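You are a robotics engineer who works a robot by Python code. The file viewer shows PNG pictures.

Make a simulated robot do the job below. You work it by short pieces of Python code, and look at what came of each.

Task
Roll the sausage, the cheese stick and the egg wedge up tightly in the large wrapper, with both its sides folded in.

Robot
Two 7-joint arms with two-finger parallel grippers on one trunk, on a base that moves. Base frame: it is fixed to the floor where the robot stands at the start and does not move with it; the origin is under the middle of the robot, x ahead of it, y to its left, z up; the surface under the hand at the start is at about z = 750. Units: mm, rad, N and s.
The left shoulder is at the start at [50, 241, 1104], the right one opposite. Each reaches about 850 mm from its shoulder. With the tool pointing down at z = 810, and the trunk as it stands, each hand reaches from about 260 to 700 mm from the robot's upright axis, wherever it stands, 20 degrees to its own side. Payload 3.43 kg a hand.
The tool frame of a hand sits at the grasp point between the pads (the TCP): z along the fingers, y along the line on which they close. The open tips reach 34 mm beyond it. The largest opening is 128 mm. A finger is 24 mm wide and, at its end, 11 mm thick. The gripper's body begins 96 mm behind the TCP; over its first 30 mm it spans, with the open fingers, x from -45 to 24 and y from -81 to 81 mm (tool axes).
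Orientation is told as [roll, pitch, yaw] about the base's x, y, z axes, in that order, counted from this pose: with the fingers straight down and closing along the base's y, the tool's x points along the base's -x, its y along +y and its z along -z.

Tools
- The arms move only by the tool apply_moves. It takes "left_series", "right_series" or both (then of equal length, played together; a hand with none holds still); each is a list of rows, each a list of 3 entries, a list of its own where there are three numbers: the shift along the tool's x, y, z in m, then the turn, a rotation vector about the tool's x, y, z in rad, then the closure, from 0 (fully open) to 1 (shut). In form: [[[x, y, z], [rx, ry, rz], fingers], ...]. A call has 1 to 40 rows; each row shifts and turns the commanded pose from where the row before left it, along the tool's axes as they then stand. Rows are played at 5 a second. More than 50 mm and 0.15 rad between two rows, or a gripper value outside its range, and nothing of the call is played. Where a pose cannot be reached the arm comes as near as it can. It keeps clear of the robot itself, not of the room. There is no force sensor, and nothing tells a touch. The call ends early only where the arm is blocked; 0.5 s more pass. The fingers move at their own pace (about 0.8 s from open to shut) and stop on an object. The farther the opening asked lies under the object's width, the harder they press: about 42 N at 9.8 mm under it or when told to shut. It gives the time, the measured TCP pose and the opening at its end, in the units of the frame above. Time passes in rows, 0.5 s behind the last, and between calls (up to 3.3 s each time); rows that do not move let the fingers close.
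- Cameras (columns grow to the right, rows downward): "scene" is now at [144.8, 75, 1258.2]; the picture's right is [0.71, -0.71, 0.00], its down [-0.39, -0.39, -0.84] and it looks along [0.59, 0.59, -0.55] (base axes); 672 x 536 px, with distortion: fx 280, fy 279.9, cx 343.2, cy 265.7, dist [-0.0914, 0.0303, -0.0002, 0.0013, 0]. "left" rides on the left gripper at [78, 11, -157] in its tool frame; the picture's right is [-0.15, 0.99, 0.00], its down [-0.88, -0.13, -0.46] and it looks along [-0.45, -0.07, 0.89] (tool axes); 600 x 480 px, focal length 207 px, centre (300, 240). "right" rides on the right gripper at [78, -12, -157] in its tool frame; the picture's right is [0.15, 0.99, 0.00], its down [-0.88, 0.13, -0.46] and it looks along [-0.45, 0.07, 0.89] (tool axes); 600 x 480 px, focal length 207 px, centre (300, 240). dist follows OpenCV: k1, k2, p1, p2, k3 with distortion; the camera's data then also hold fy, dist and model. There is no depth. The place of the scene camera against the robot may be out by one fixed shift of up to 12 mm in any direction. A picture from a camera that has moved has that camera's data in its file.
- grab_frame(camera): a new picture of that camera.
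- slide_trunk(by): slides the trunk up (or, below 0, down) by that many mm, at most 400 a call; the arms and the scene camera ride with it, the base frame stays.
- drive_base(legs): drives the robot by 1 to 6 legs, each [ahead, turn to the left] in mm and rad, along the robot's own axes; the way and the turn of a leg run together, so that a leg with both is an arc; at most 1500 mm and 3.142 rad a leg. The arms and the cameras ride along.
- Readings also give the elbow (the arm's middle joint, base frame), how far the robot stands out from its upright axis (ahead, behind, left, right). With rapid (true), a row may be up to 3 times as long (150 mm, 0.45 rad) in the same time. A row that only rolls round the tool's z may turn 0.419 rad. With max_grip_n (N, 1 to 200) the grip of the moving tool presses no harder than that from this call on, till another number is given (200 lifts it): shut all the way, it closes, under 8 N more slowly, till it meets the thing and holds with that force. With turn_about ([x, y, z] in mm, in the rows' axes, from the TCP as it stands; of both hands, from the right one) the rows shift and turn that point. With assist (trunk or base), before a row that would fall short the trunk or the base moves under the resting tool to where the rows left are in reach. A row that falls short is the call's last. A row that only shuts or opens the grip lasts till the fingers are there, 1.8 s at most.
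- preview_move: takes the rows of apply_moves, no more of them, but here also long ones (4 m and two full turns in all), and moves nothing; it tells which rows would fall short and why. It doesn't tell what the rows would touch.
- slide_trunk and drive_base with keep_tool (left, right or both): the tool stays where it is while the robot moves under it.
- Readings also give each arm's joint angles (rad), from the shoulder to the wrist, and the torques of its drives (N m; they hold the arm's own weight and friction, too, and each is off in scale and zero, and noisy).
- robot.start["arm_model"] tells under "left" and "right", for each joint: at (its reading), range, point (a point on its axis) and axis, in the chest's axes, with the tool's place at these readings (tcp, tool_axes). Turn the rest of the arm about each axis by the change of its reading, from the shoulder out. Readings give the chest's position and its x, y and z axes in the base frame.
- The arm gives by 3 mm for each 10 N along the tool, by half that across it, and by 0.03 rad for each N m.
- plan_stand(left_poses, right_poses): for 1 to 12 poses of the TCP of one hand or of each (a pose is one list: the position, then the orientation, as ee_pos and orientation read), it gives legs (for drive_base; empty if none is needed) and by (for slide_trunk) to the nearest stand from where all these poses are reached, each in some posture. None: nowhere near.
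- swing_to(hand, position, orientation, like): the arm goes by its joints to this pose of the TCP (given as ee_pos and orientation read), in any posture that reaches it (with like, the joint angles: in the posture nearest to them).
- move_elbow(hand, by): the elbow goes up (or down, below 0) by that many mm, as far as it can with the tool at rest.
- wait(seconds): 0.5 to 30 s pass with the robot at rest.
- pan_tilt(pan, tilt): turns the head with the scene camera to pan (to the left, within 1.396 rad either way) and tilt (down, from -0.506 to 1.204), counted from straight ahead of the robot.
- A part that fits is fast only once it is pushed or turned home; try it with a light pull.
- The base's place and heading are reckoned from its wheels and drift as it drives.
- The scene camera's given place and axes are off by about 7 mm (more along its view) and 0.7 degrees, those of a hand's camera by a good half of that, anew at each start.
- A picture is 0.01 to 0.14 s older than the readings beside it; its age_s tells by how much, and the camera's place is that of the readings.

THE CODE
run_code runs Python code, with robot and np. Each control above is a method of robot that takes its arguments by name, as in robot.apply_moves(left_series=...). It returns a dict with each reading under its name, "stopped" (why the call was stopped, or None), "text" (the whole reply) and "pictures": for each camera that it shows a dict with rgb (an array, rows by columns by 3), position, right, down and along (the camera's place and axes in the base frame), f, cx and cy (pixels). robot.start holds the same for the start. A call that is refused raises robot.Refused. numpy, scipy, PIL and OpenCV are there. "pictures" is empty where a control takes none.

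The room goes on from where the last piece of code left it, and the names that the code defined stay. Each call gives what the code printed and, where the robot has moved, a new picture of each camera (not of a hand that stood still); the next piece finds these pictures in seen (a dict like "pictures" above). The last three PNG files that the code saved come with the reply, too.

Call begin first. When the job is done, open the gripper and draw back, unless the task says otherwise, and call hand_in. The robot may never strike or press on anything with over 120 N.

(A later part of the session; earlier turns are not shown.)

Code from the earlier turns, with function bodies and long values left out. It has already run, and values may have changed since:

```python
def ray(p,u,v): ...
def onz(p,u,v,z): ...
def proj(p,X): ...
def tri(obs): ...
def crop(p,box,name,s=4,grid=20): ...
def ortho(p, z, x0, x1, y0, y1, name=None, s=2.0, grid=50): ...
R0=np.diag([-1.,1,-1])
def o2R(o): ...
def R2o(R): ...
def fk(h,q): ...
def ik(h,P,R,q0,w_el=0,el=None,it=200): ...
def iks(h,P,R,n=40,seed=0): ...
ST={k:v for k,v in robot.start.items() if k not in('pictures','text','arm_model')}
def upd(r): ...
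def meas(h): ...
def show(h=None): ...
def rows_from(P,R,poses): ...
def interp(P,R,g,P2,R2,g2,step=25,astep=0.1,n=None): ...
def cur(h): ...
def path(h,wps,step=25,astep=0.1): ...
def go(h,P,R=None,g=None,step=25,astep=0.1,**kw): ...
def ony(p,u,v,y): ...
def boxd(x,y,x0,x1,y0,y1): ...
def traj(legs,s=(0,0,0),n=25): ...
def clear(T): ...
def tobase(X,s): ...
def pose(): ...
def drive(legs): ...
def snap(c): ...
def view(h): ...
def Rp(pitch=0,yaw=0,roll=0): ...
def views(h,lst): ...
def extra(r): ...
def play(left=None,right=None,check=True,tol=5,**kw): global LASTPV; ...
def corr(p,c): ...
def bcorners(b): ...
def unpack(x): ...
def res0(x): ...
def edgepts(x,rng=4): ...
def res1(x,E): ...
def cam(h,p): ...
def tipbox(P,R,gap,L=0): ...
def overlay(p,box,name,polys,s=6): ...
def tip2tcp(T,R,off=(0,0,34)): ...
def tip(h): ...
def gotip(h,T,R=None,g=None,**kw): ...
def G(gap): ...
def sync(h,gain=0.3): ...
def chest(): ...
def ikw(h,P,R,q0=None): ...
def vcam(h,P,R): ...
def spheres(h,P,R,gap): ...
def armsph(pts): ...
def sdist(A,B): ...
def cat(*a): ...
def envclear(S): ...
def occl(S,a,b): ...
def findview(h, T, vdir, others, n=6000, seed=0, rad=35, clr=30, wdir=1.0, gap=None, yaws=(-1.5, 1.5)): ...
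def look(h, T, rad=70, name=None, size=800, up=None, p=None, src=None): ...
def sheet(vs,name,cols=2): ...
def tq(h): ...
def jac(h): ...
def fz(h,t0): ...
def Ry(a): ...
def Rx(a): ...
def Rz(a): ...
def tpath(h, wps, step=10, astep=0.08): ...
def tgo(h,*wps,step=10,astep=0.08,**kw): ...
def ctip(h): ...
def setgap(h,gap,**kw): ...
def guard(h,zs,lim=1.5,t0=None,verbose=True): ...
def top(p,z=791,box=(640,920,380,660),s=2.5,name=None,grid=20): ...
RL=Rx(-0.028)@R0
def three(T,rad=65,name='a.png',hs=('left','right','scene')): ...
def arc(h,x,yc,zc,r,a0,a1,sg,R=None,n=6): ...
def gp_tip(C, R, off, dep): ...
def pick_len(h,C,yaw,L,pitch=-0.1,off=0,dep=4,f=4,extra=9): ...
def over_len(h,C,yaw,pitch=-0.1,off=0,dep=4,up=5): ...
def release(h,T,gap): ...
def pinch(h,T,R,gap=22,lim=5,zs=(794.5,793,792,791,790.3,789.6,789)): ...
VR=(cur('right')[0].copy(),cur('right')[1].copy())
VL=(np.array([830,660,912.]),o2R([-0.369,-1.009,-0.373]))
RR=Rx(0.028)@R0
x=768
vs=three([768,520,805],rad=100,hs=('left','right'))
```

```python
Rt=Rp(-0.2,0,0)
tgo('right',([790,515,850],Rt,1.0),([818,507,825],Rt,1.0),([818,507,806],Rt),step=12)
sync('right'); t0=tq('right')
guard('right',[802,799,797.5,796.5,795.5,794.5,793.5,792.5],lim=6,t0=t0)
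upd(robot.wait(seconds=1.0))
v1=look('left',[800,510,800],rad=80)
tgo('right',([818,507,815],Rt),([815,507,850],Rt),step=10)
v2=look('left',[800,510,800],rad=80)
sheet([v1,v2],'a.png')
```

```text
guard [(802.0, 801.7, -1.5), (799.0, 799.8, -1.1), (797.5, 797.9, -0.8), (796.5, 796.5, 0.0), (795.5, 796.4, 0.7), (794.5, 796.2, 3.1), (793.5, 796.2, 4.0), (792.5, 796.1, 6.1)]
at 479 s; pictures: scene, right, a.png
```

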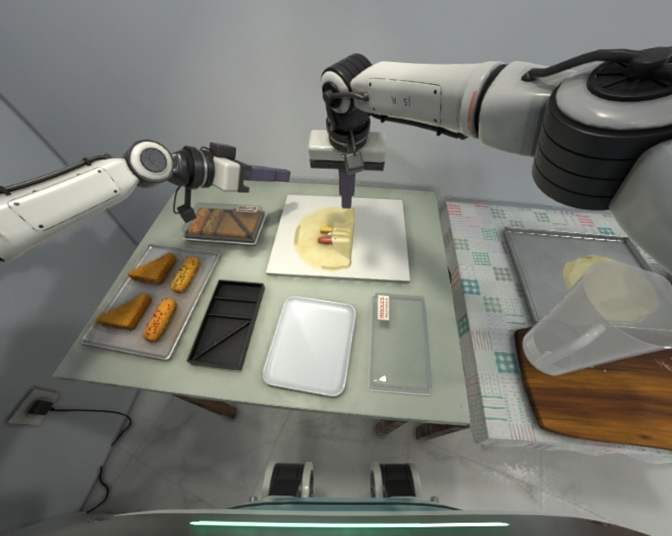

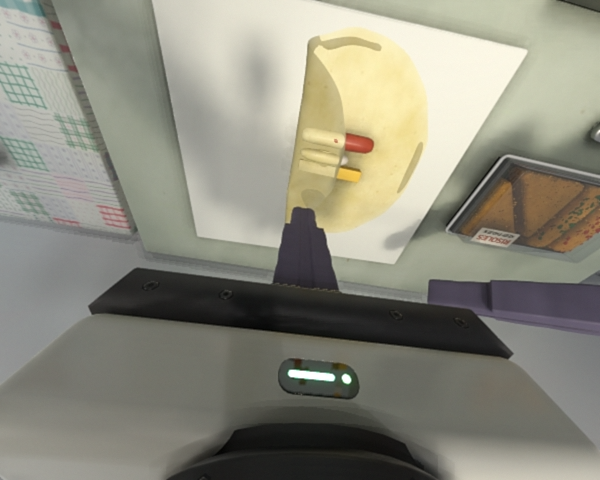

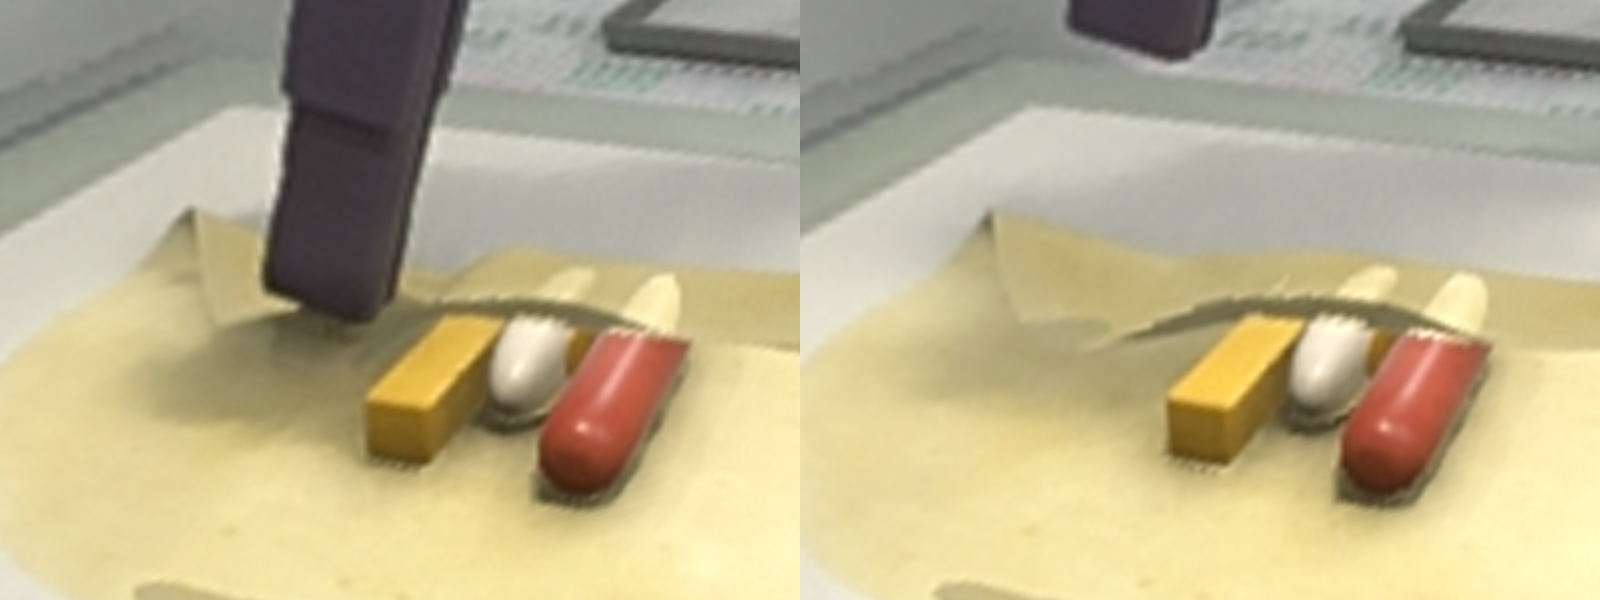

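```python
print(VR, VL, R2o(RL), R2o(RR))
```

```text
(array([829.678, 403.812, 907.799]), array([[-0.495, -0.623,  0.605],
       [-0.194,  0.759,  0.622],
       [-0.847,  0.19 , -0.497]])) (array([830., 660., 912.]), array([[-0.496,  0.624,  0.604],
       [ 0.194,  0.757, -0.624],
       [-0.846, -0.192, -0.497]])) [-0.028  0.     0.   ] [0.028 0.    0.   ]
at 479 s; pictures: none, as the robot has not moved
```

```python
go('right',[812,450,915],Rp(-0.3,0,0),1.0)
go('right',VR[0],VR[1],1.0)
tgo('left',([800,630,870],Rp(-0.4,0,0),G(22)),([768,615,830],RL),step=20,astep=0.1)
vs=three([768,580,795],rad=80,hs=('left','right'))
sheet(vs,'a.png'); print(tip('left'))
top(vs[0]['src'],z=791,box=(660,880,440,660),s=3.5,name='b.png',grid=10)
```

```text
[768.293 614.181 829.616]
at 486 s; pictures: scene, right, left, a.png, b.png
```

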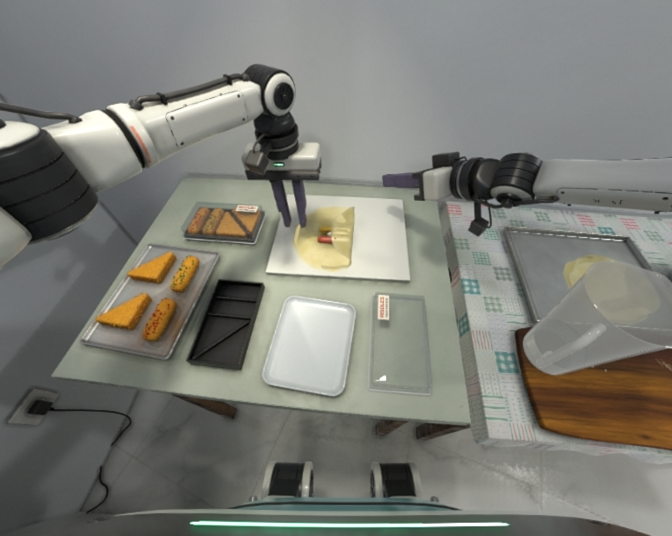

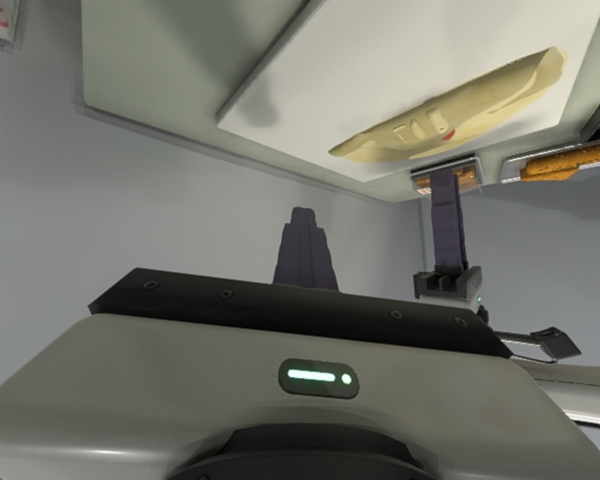

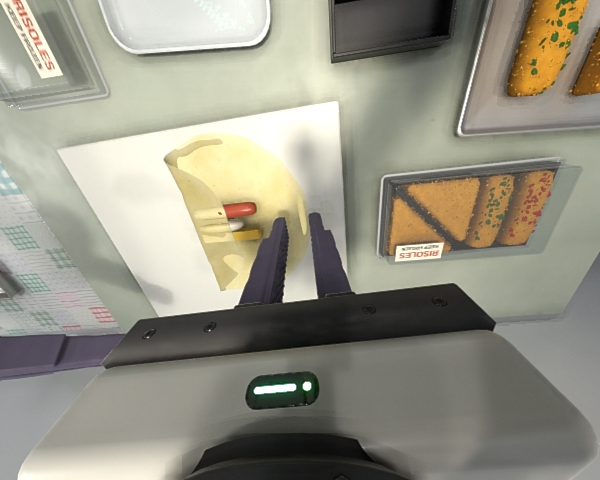

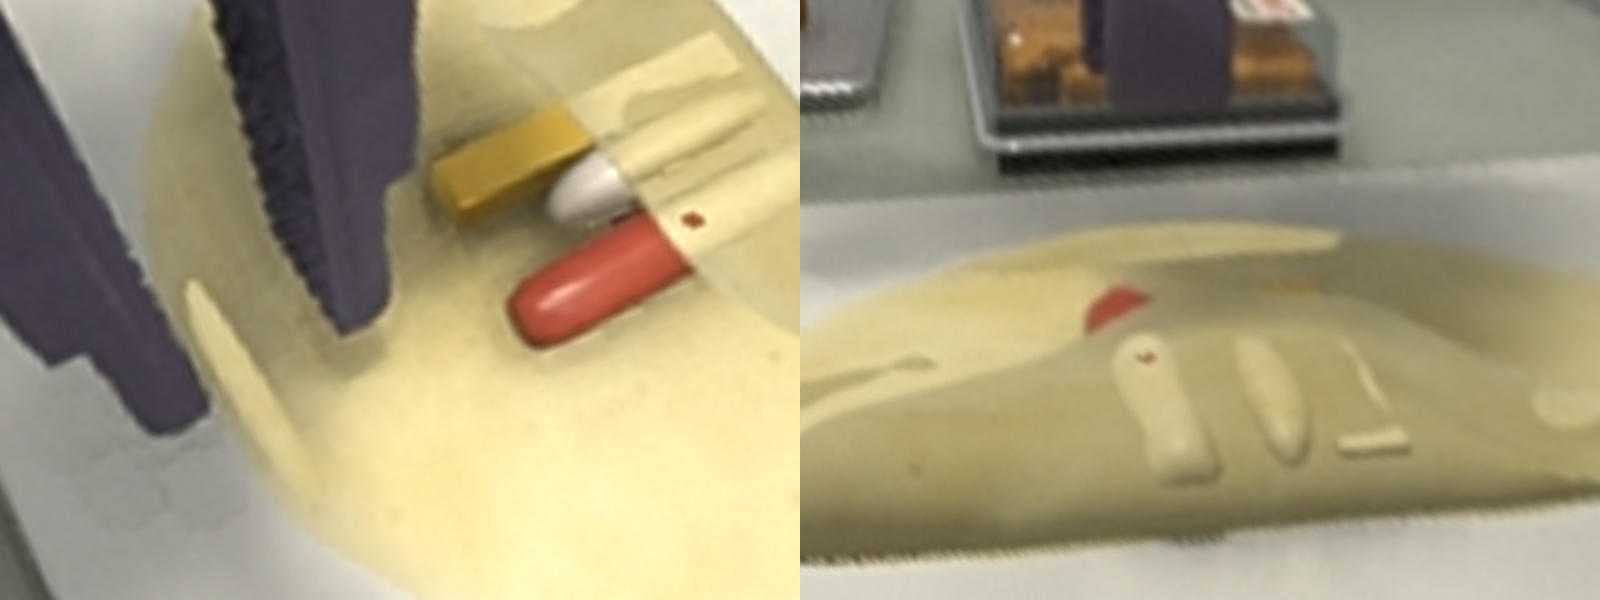

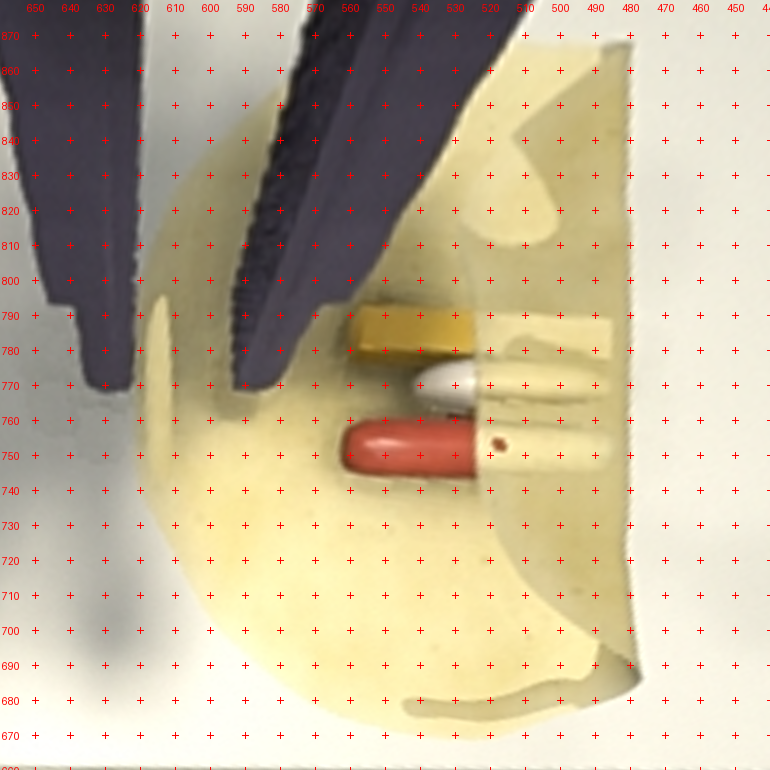

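```python
tgo('left',([768,616,802],RL),step=10)
ok=pinch('left',[768,616],RL)
vs=three([768,580,795],rad=80,hs=('left','right'))
sheet(vs,'a.png'); print(tip('left'))
top(vs[0]['src'],z=798,box=(660,880,440,660),s=3.5,name='b.png',grid=10)
```

```text
guard [(794.5, 796.2, 0.5), (793.0, 793.6, 0.5), (792.0, 793.3, 1.5), (791.0, 793.2, 4.1), (790.3, 793.2, 3.3), (789.6, 793.2, 5.6)]
pinch gap 2.5 [768.302 615.48  792.615] [-0.03, -0.003, 0.0]
[768.302 615.48  792.615]
at 494 s; pictures: scene, left, a.png, b.png
```

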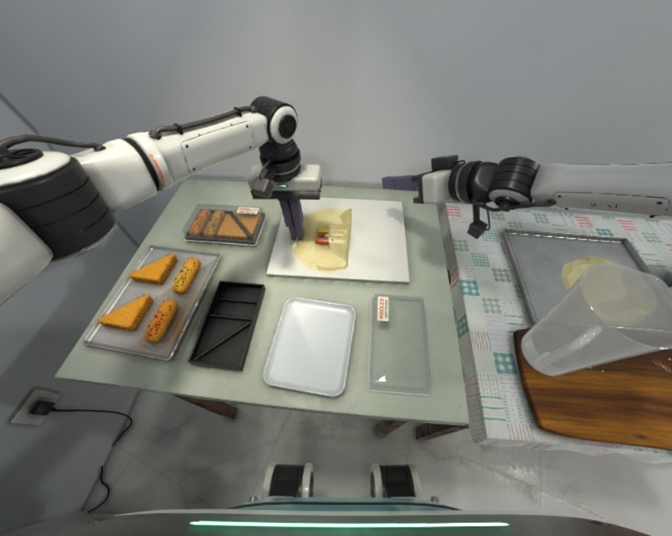

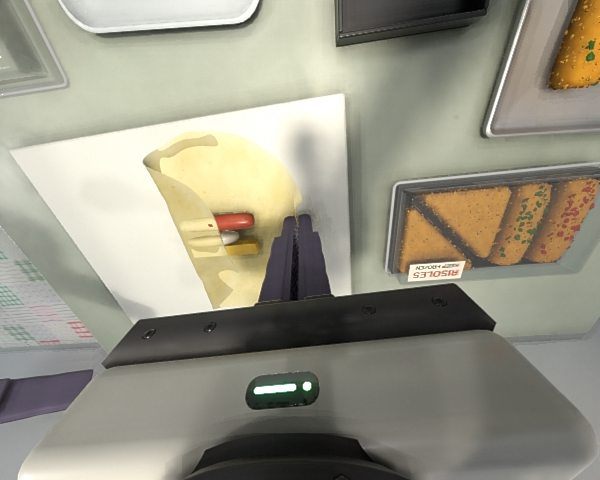

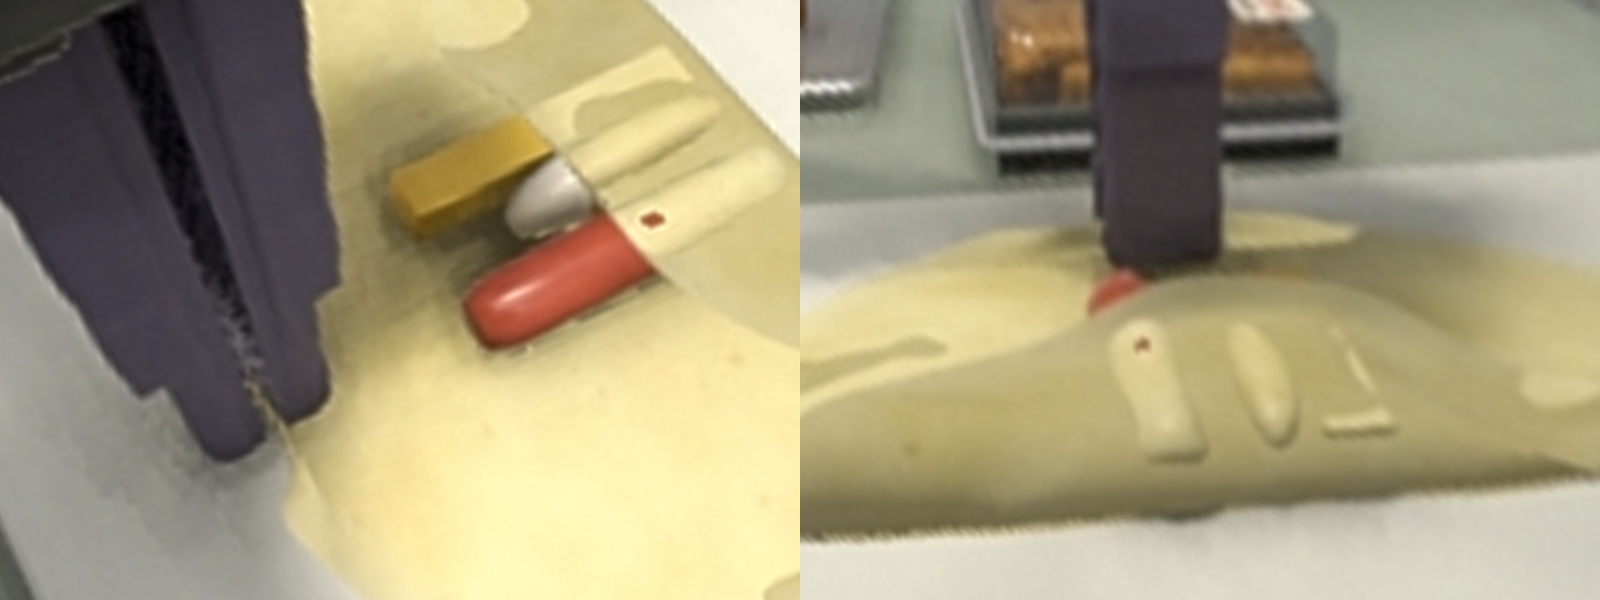

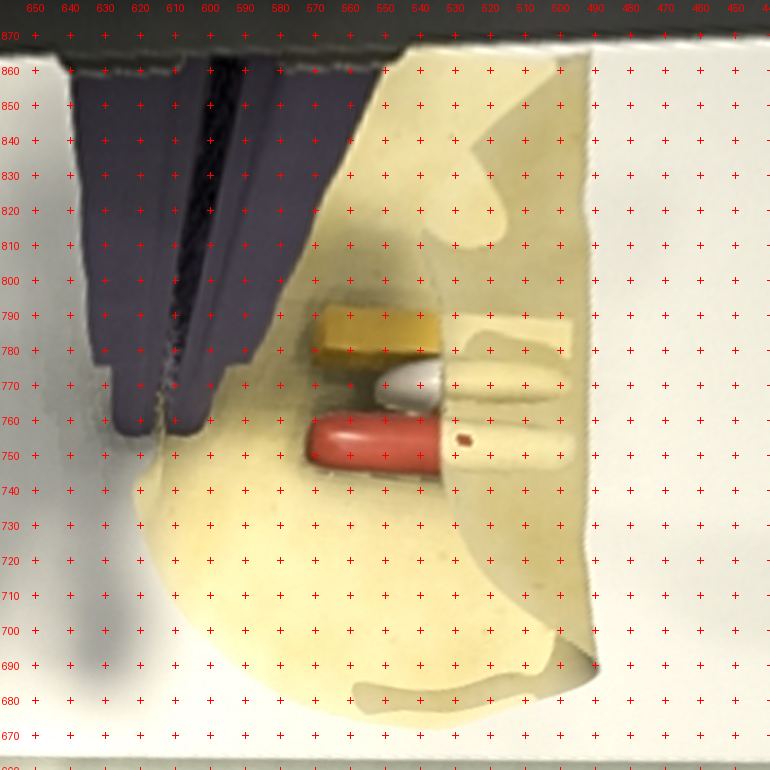

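```python
x=768
tgo('left',([x,615.5,797],RL),*arc('left',x,575,793,40.5,0.2,1.57,1,RL,n=7),step=8)
tgo('left',([x,566,833],),([x,558,829.5],),([x,552,824],),([x,548,818.5],),step=6)
vs=three([768,540,805],rad=75,hs=('left','right'))
sheet(vs,'a.png'); print(tip('left'),ST['left_finger_gap'])
top(vs[0]['src'],z=799,box=(660,880,440,660),s=3.5,name='b.png',grid=10)
```

```text
[766.268 546.848 818.213] 2.5
at 500 s; pictures: scene, left, a.png, b.png
```

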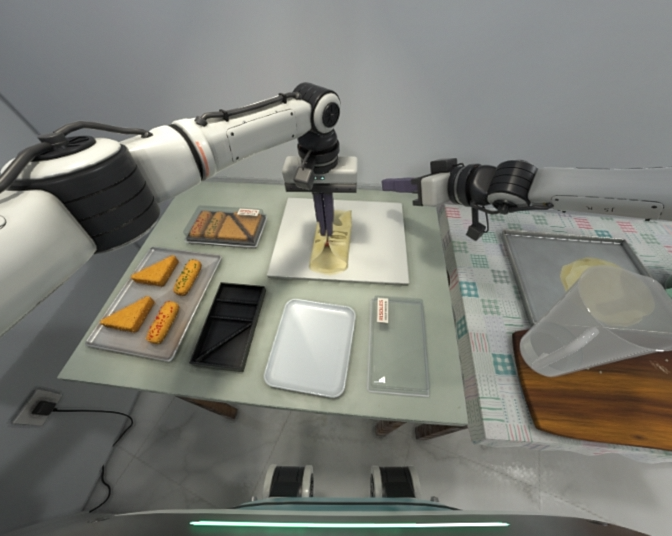

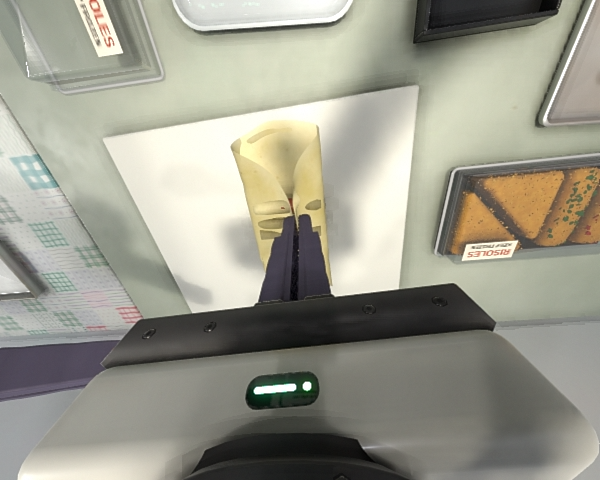

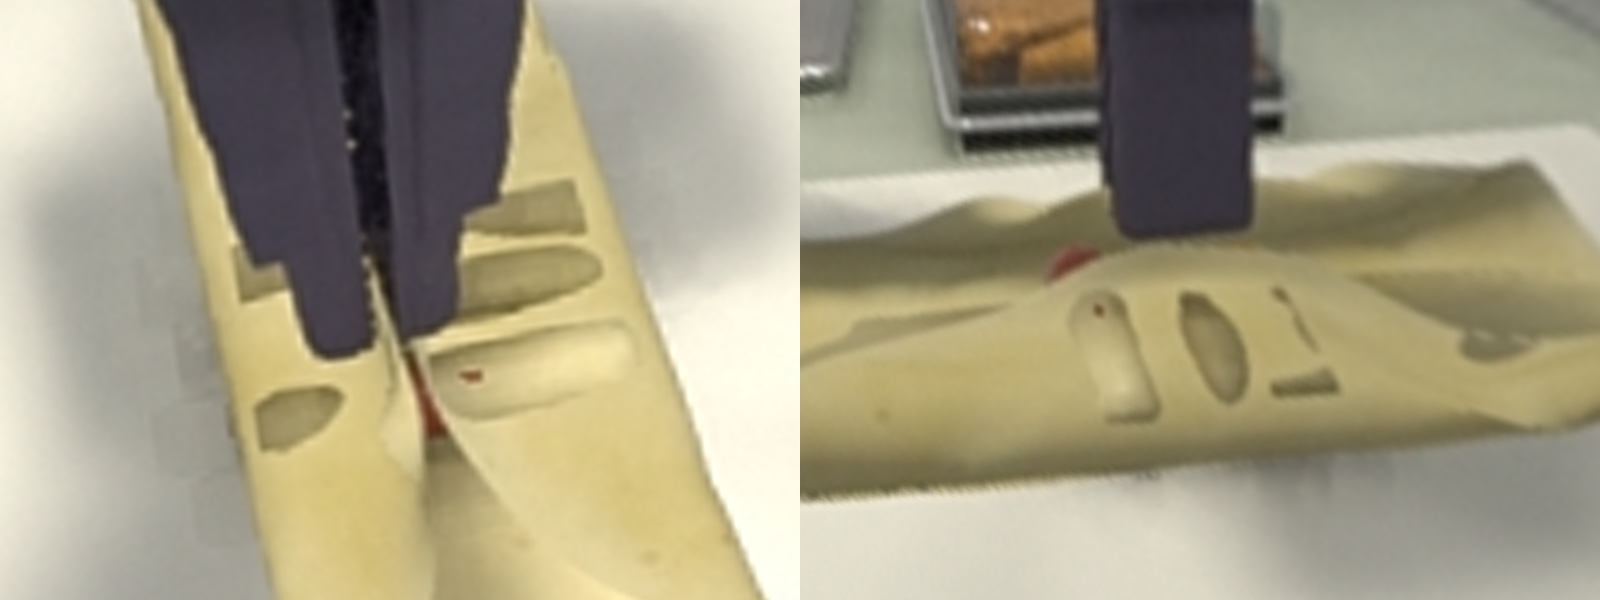

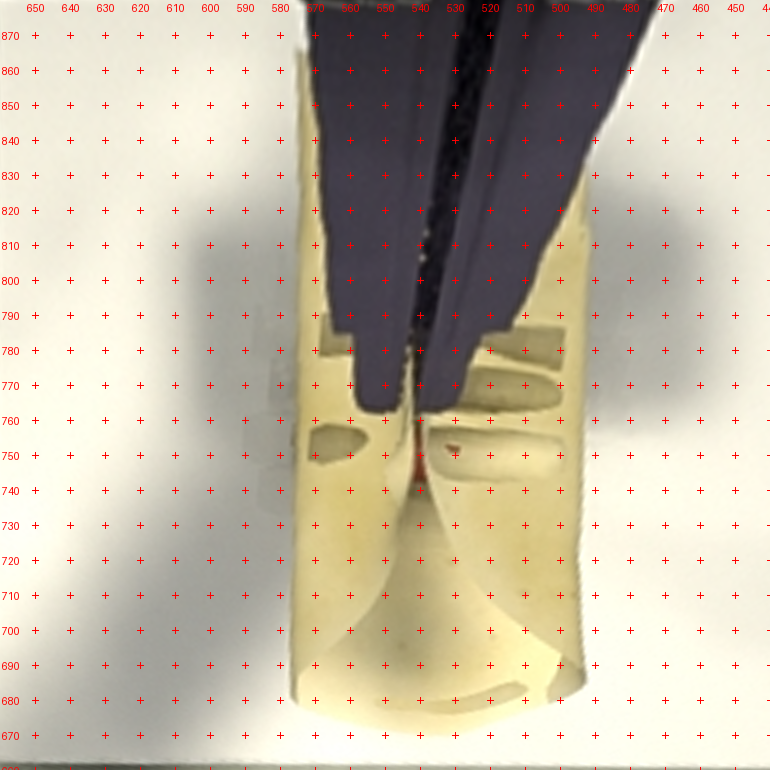

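```python
tgo('left',([x,546,818.5],),step=3)
tgo('left',([x,544,818.5],None,G(8)),step=3,max_grip_n=200)
tgo('left',([x,538,819],None,G(22)),step=3)
tgo('left',([x,536,835],None),([x-5,536,860],None),step=10)
vs=three([768,535,805],rad=90,hs=('left','right'))
sheet(vs,'a.png'); print(tip('left'),ST['left_finger_gap'])
top(vs[0]['src'],z=799,box=(660,880,440,660),s=3.5,name='b.png',grid=10)
```

```text
[762.002 536.68  860.815] 22.3
at 503 s; pictures: scene, left, a.png, b.png
```

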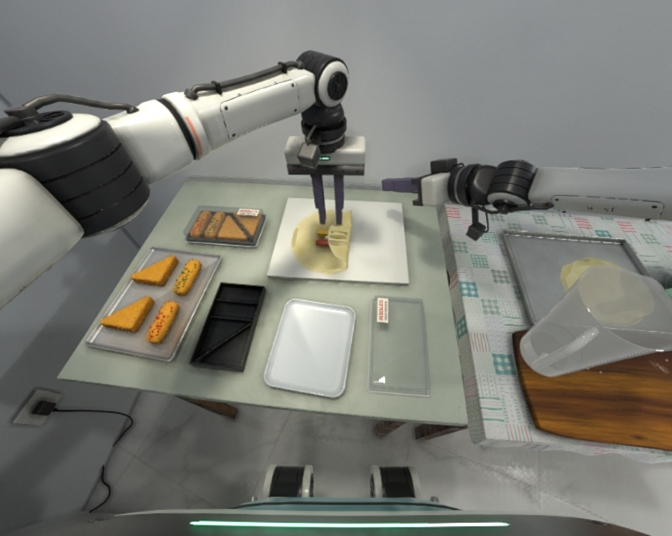

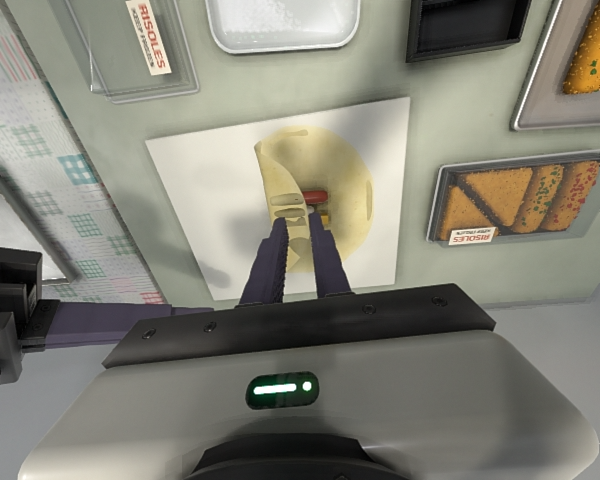

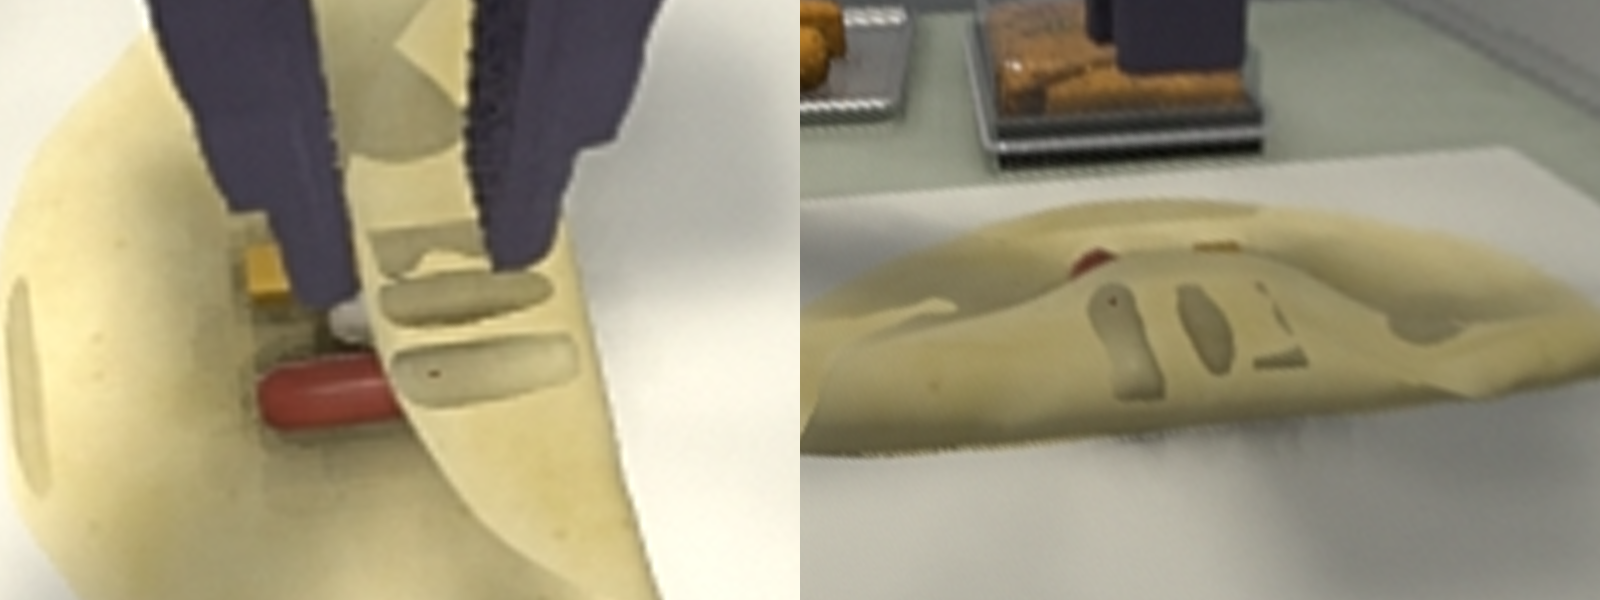

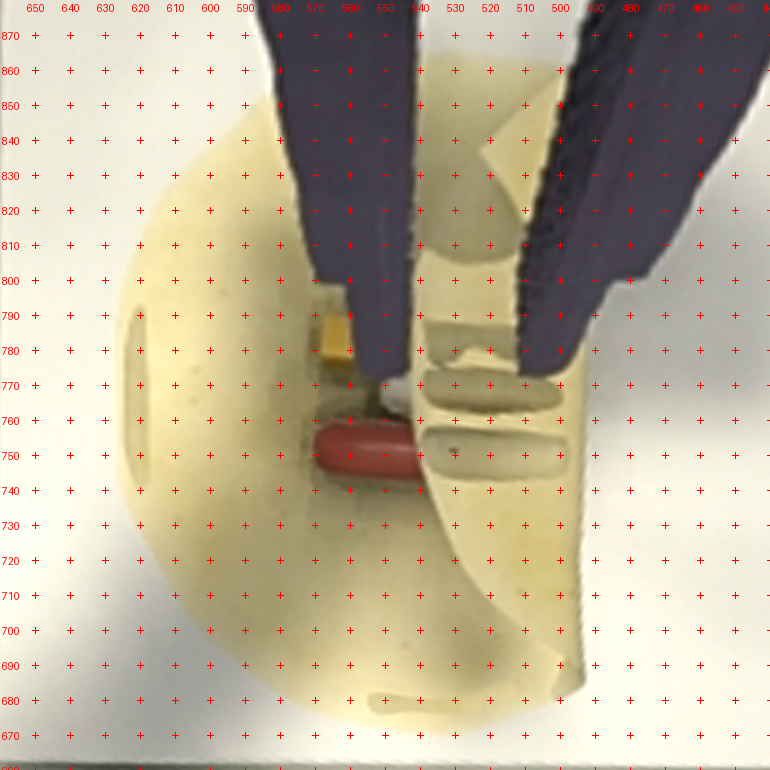

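```python
tgo('left',([790,600,880],Rp(-0.4,0,0),1.0),step=20,astep=0.1)
go('left',VL[0],VL[1],1.0)
v1=look('left',[770,525,800],rad=60); v2=look('left',[820,515,797],rad=50); v3=look('right',[770,510,800],rad=110)
sheet([v1,v2],'a.png'); sheet([v3],'b.png')
```

```text
at 507 s; pictures: scene, left, a.png, b.png
```

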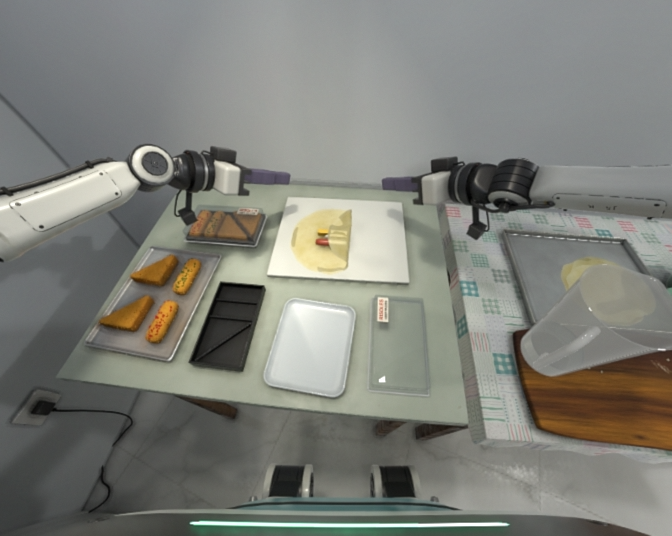

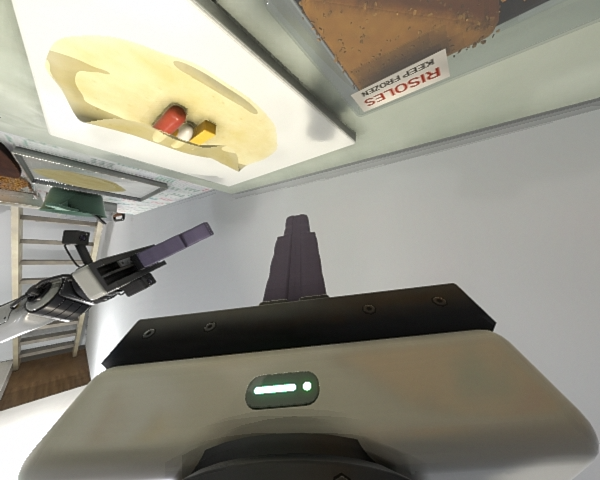

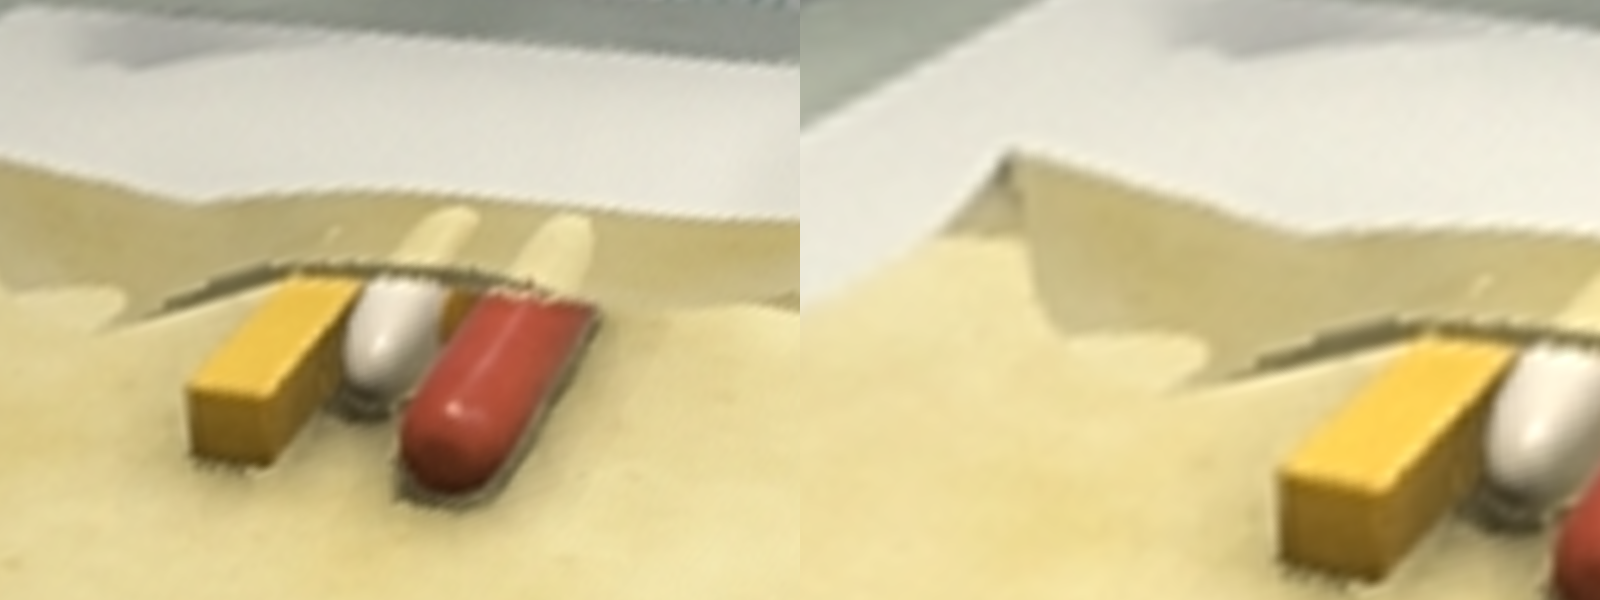

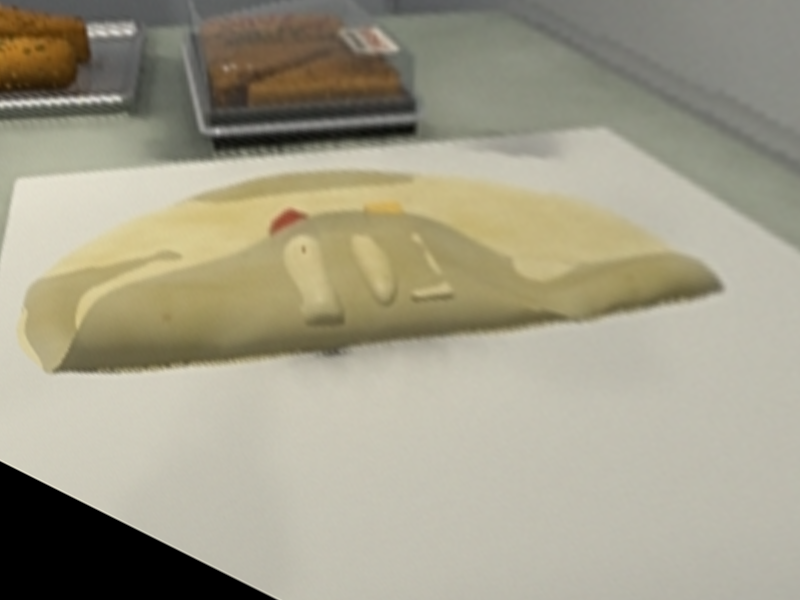

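```python
go('right',[800,450,915],Rp(-0.3,0,0),1.0)
tgo('right',([740,540,850],R0),([726,558,825],R0),step=20,astep=0.1)
tgo('right',([726,558,796],R0),step=8); sync('right'); print(tip('right'))
tgo('right',([726,520,796],R0),step=5)
v1=look('left',[770,515,800],rad=100); 
tgo('right',([726,495,796],R0),step=5)
v2=look('left',[770,515,800],rad=100)
sheet([v1,v2],'a.png')
```

```text
[726.202 556.832 796.2  ]
at 516 s; pictures: scene, right, a.png
```

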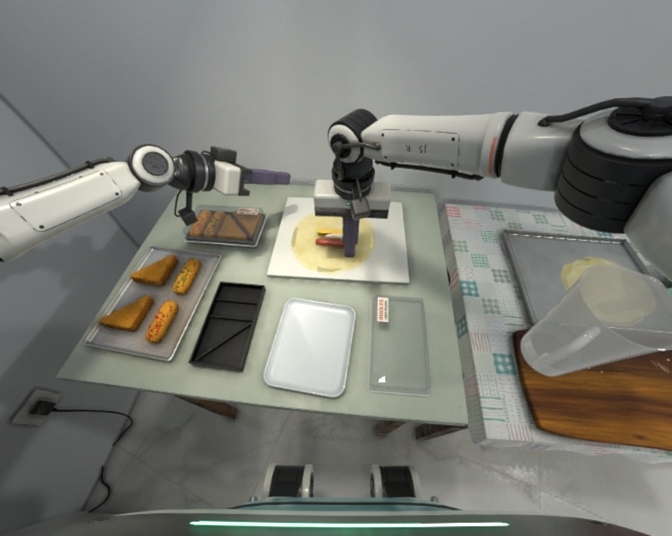

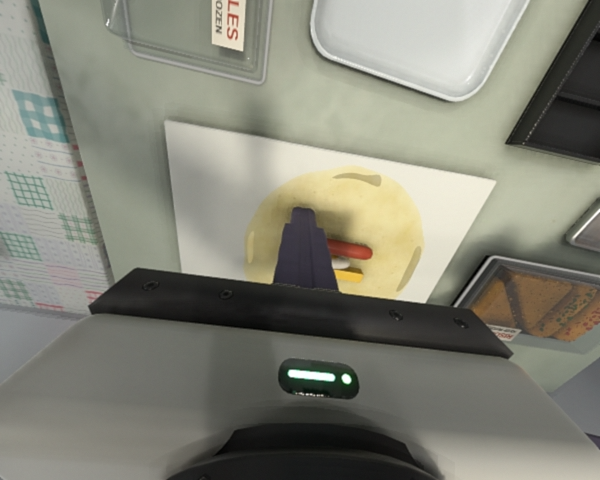

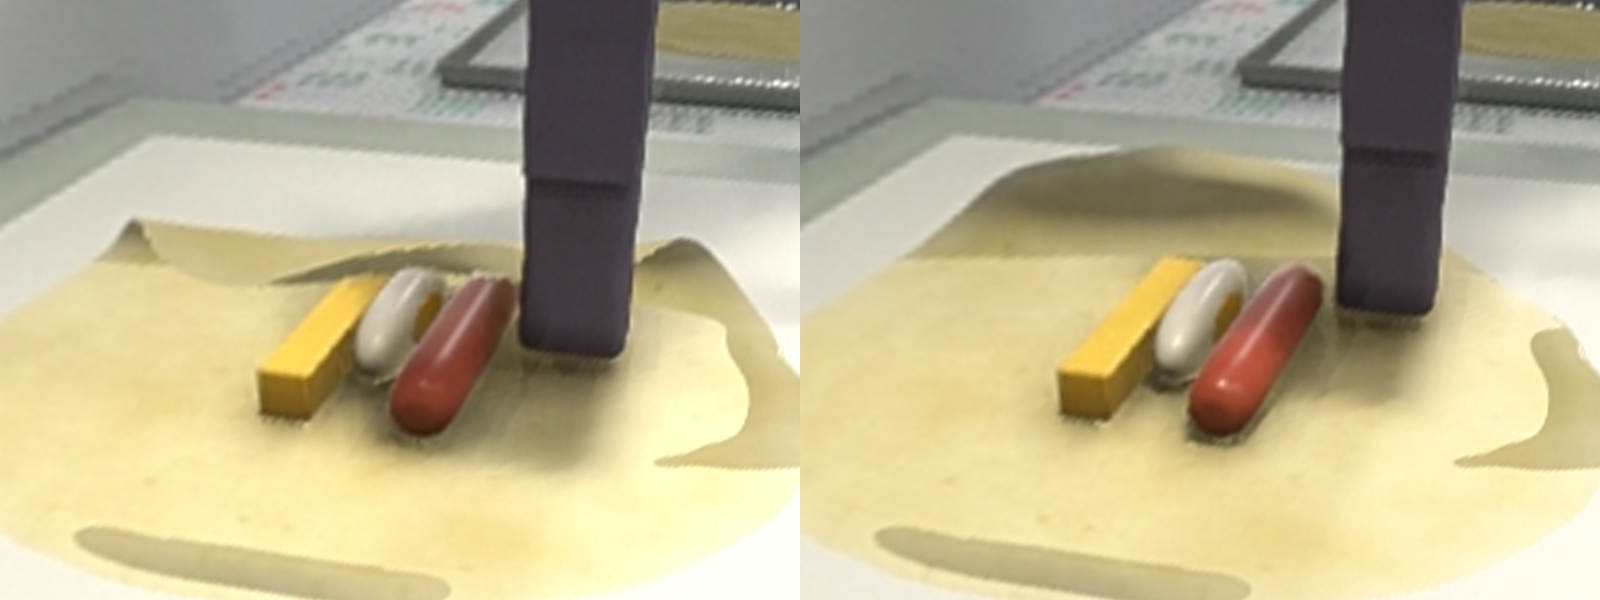

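```python
tgo('right',([726,493,815],R0),([735,500,850],R0),step=12)
vs=three([768,530,800],rad=50,hs=('left','right'))
sheet(vs,'a.png')
top(vs[1]['src'],z=792,box=(650,890,410,650),s=3.2,name='b.png',grid=10)
print(vs[0]['position'],vs[1]['position'])
```

```text
[698.982 784.881 921.955] [ 661.763  486.277 1043.775]
at 518 s; pictures: scene, right, a.png, b.png
```

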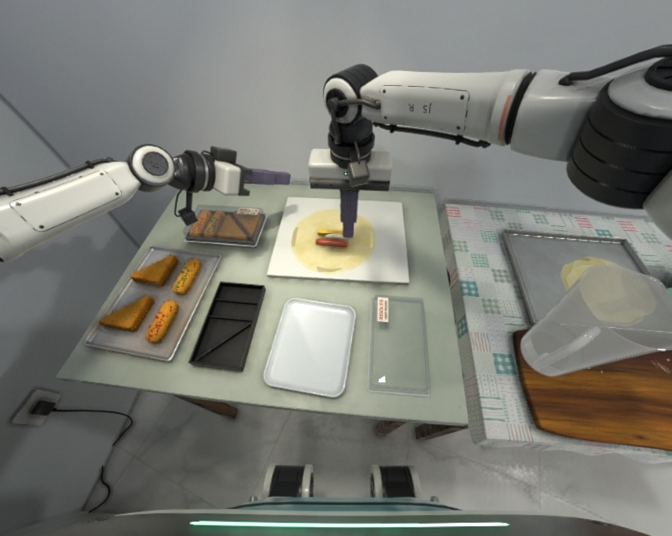

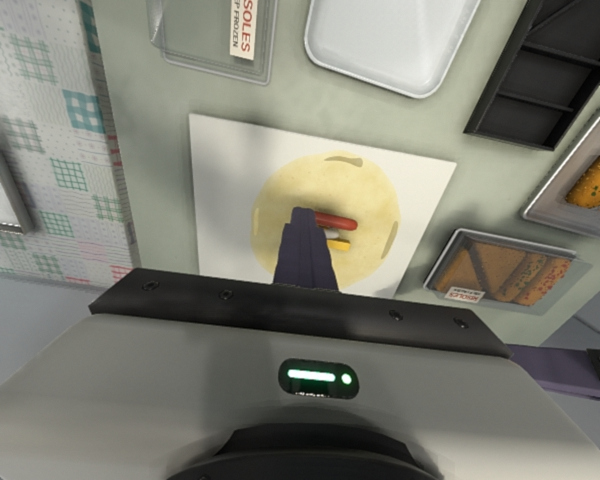

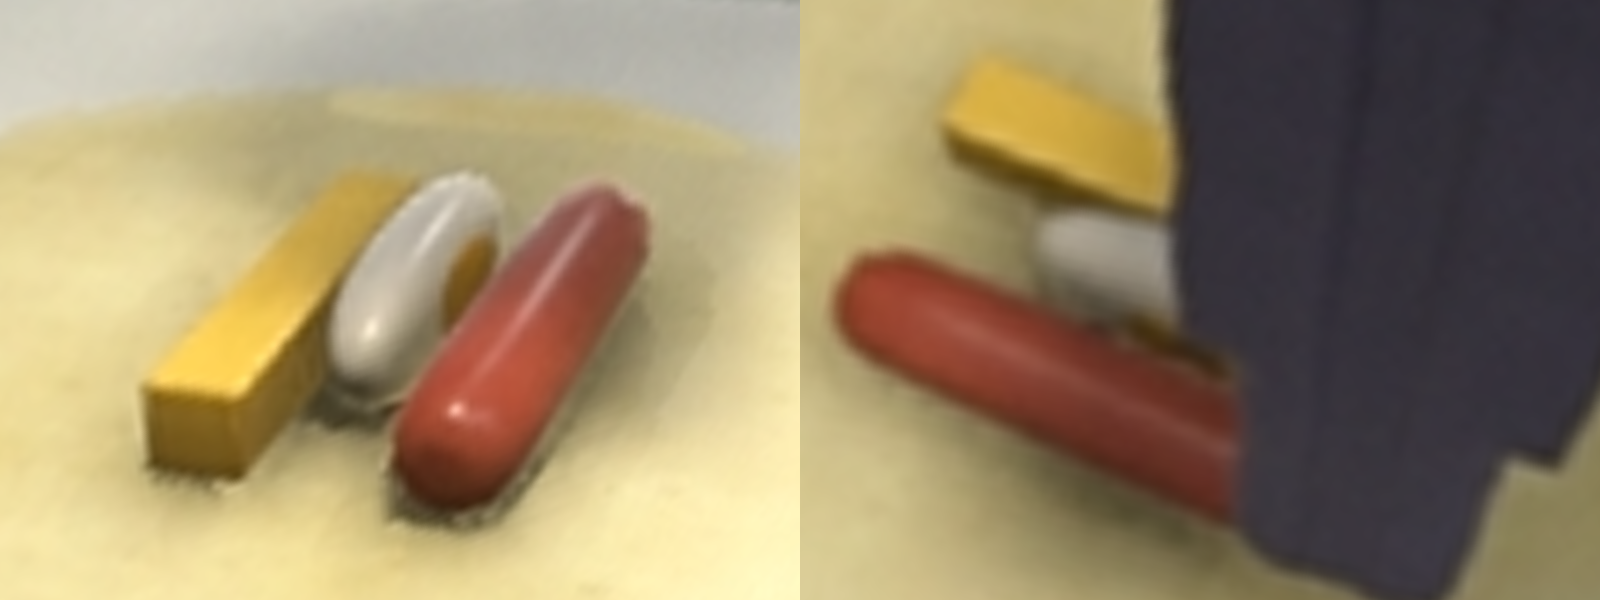

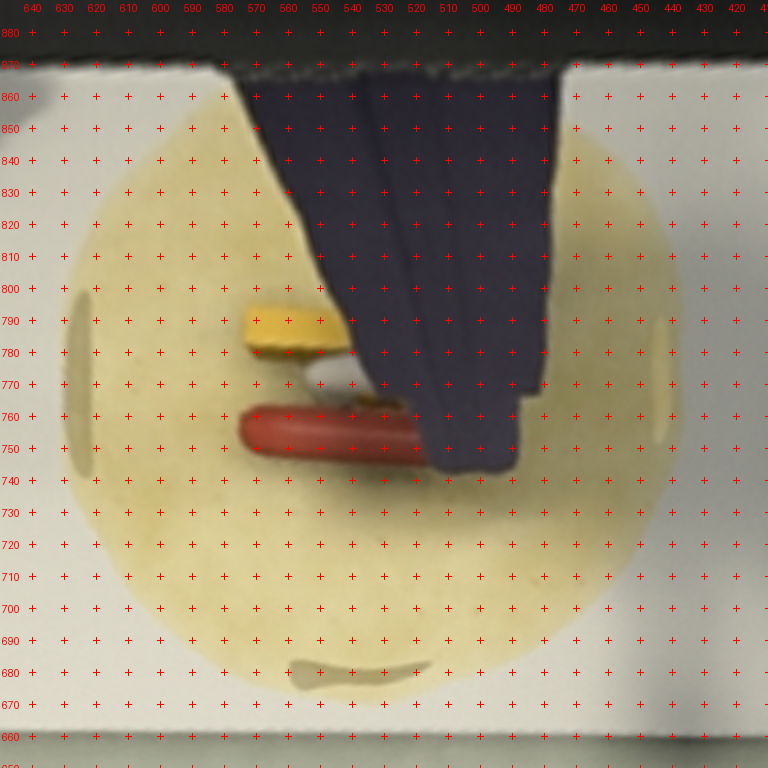

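```python
go('right',[800,440,915],Rp(-0.3,0,0),1.0)
go('right',VR[0],VR[1],1.0)
tgo('left',([790,600,880],Rp(-0.4,0,0),G(90)),([775,536,850],Rp(-0.1,0,0)),step=20,astep=0.1,max_grip_n=200)
sync('left')
pl=cam('left',snap('left'))
top(pl,z=791.2,box=(650,890,410,650),s=3.2,name='a.png',grid=10)
top(pl,z=799,box=(720,820,480,590),s=7,name='b.png',grid=10)
```

```text
at 525 s; pictures: scene, right, left, a.png, b.png
```

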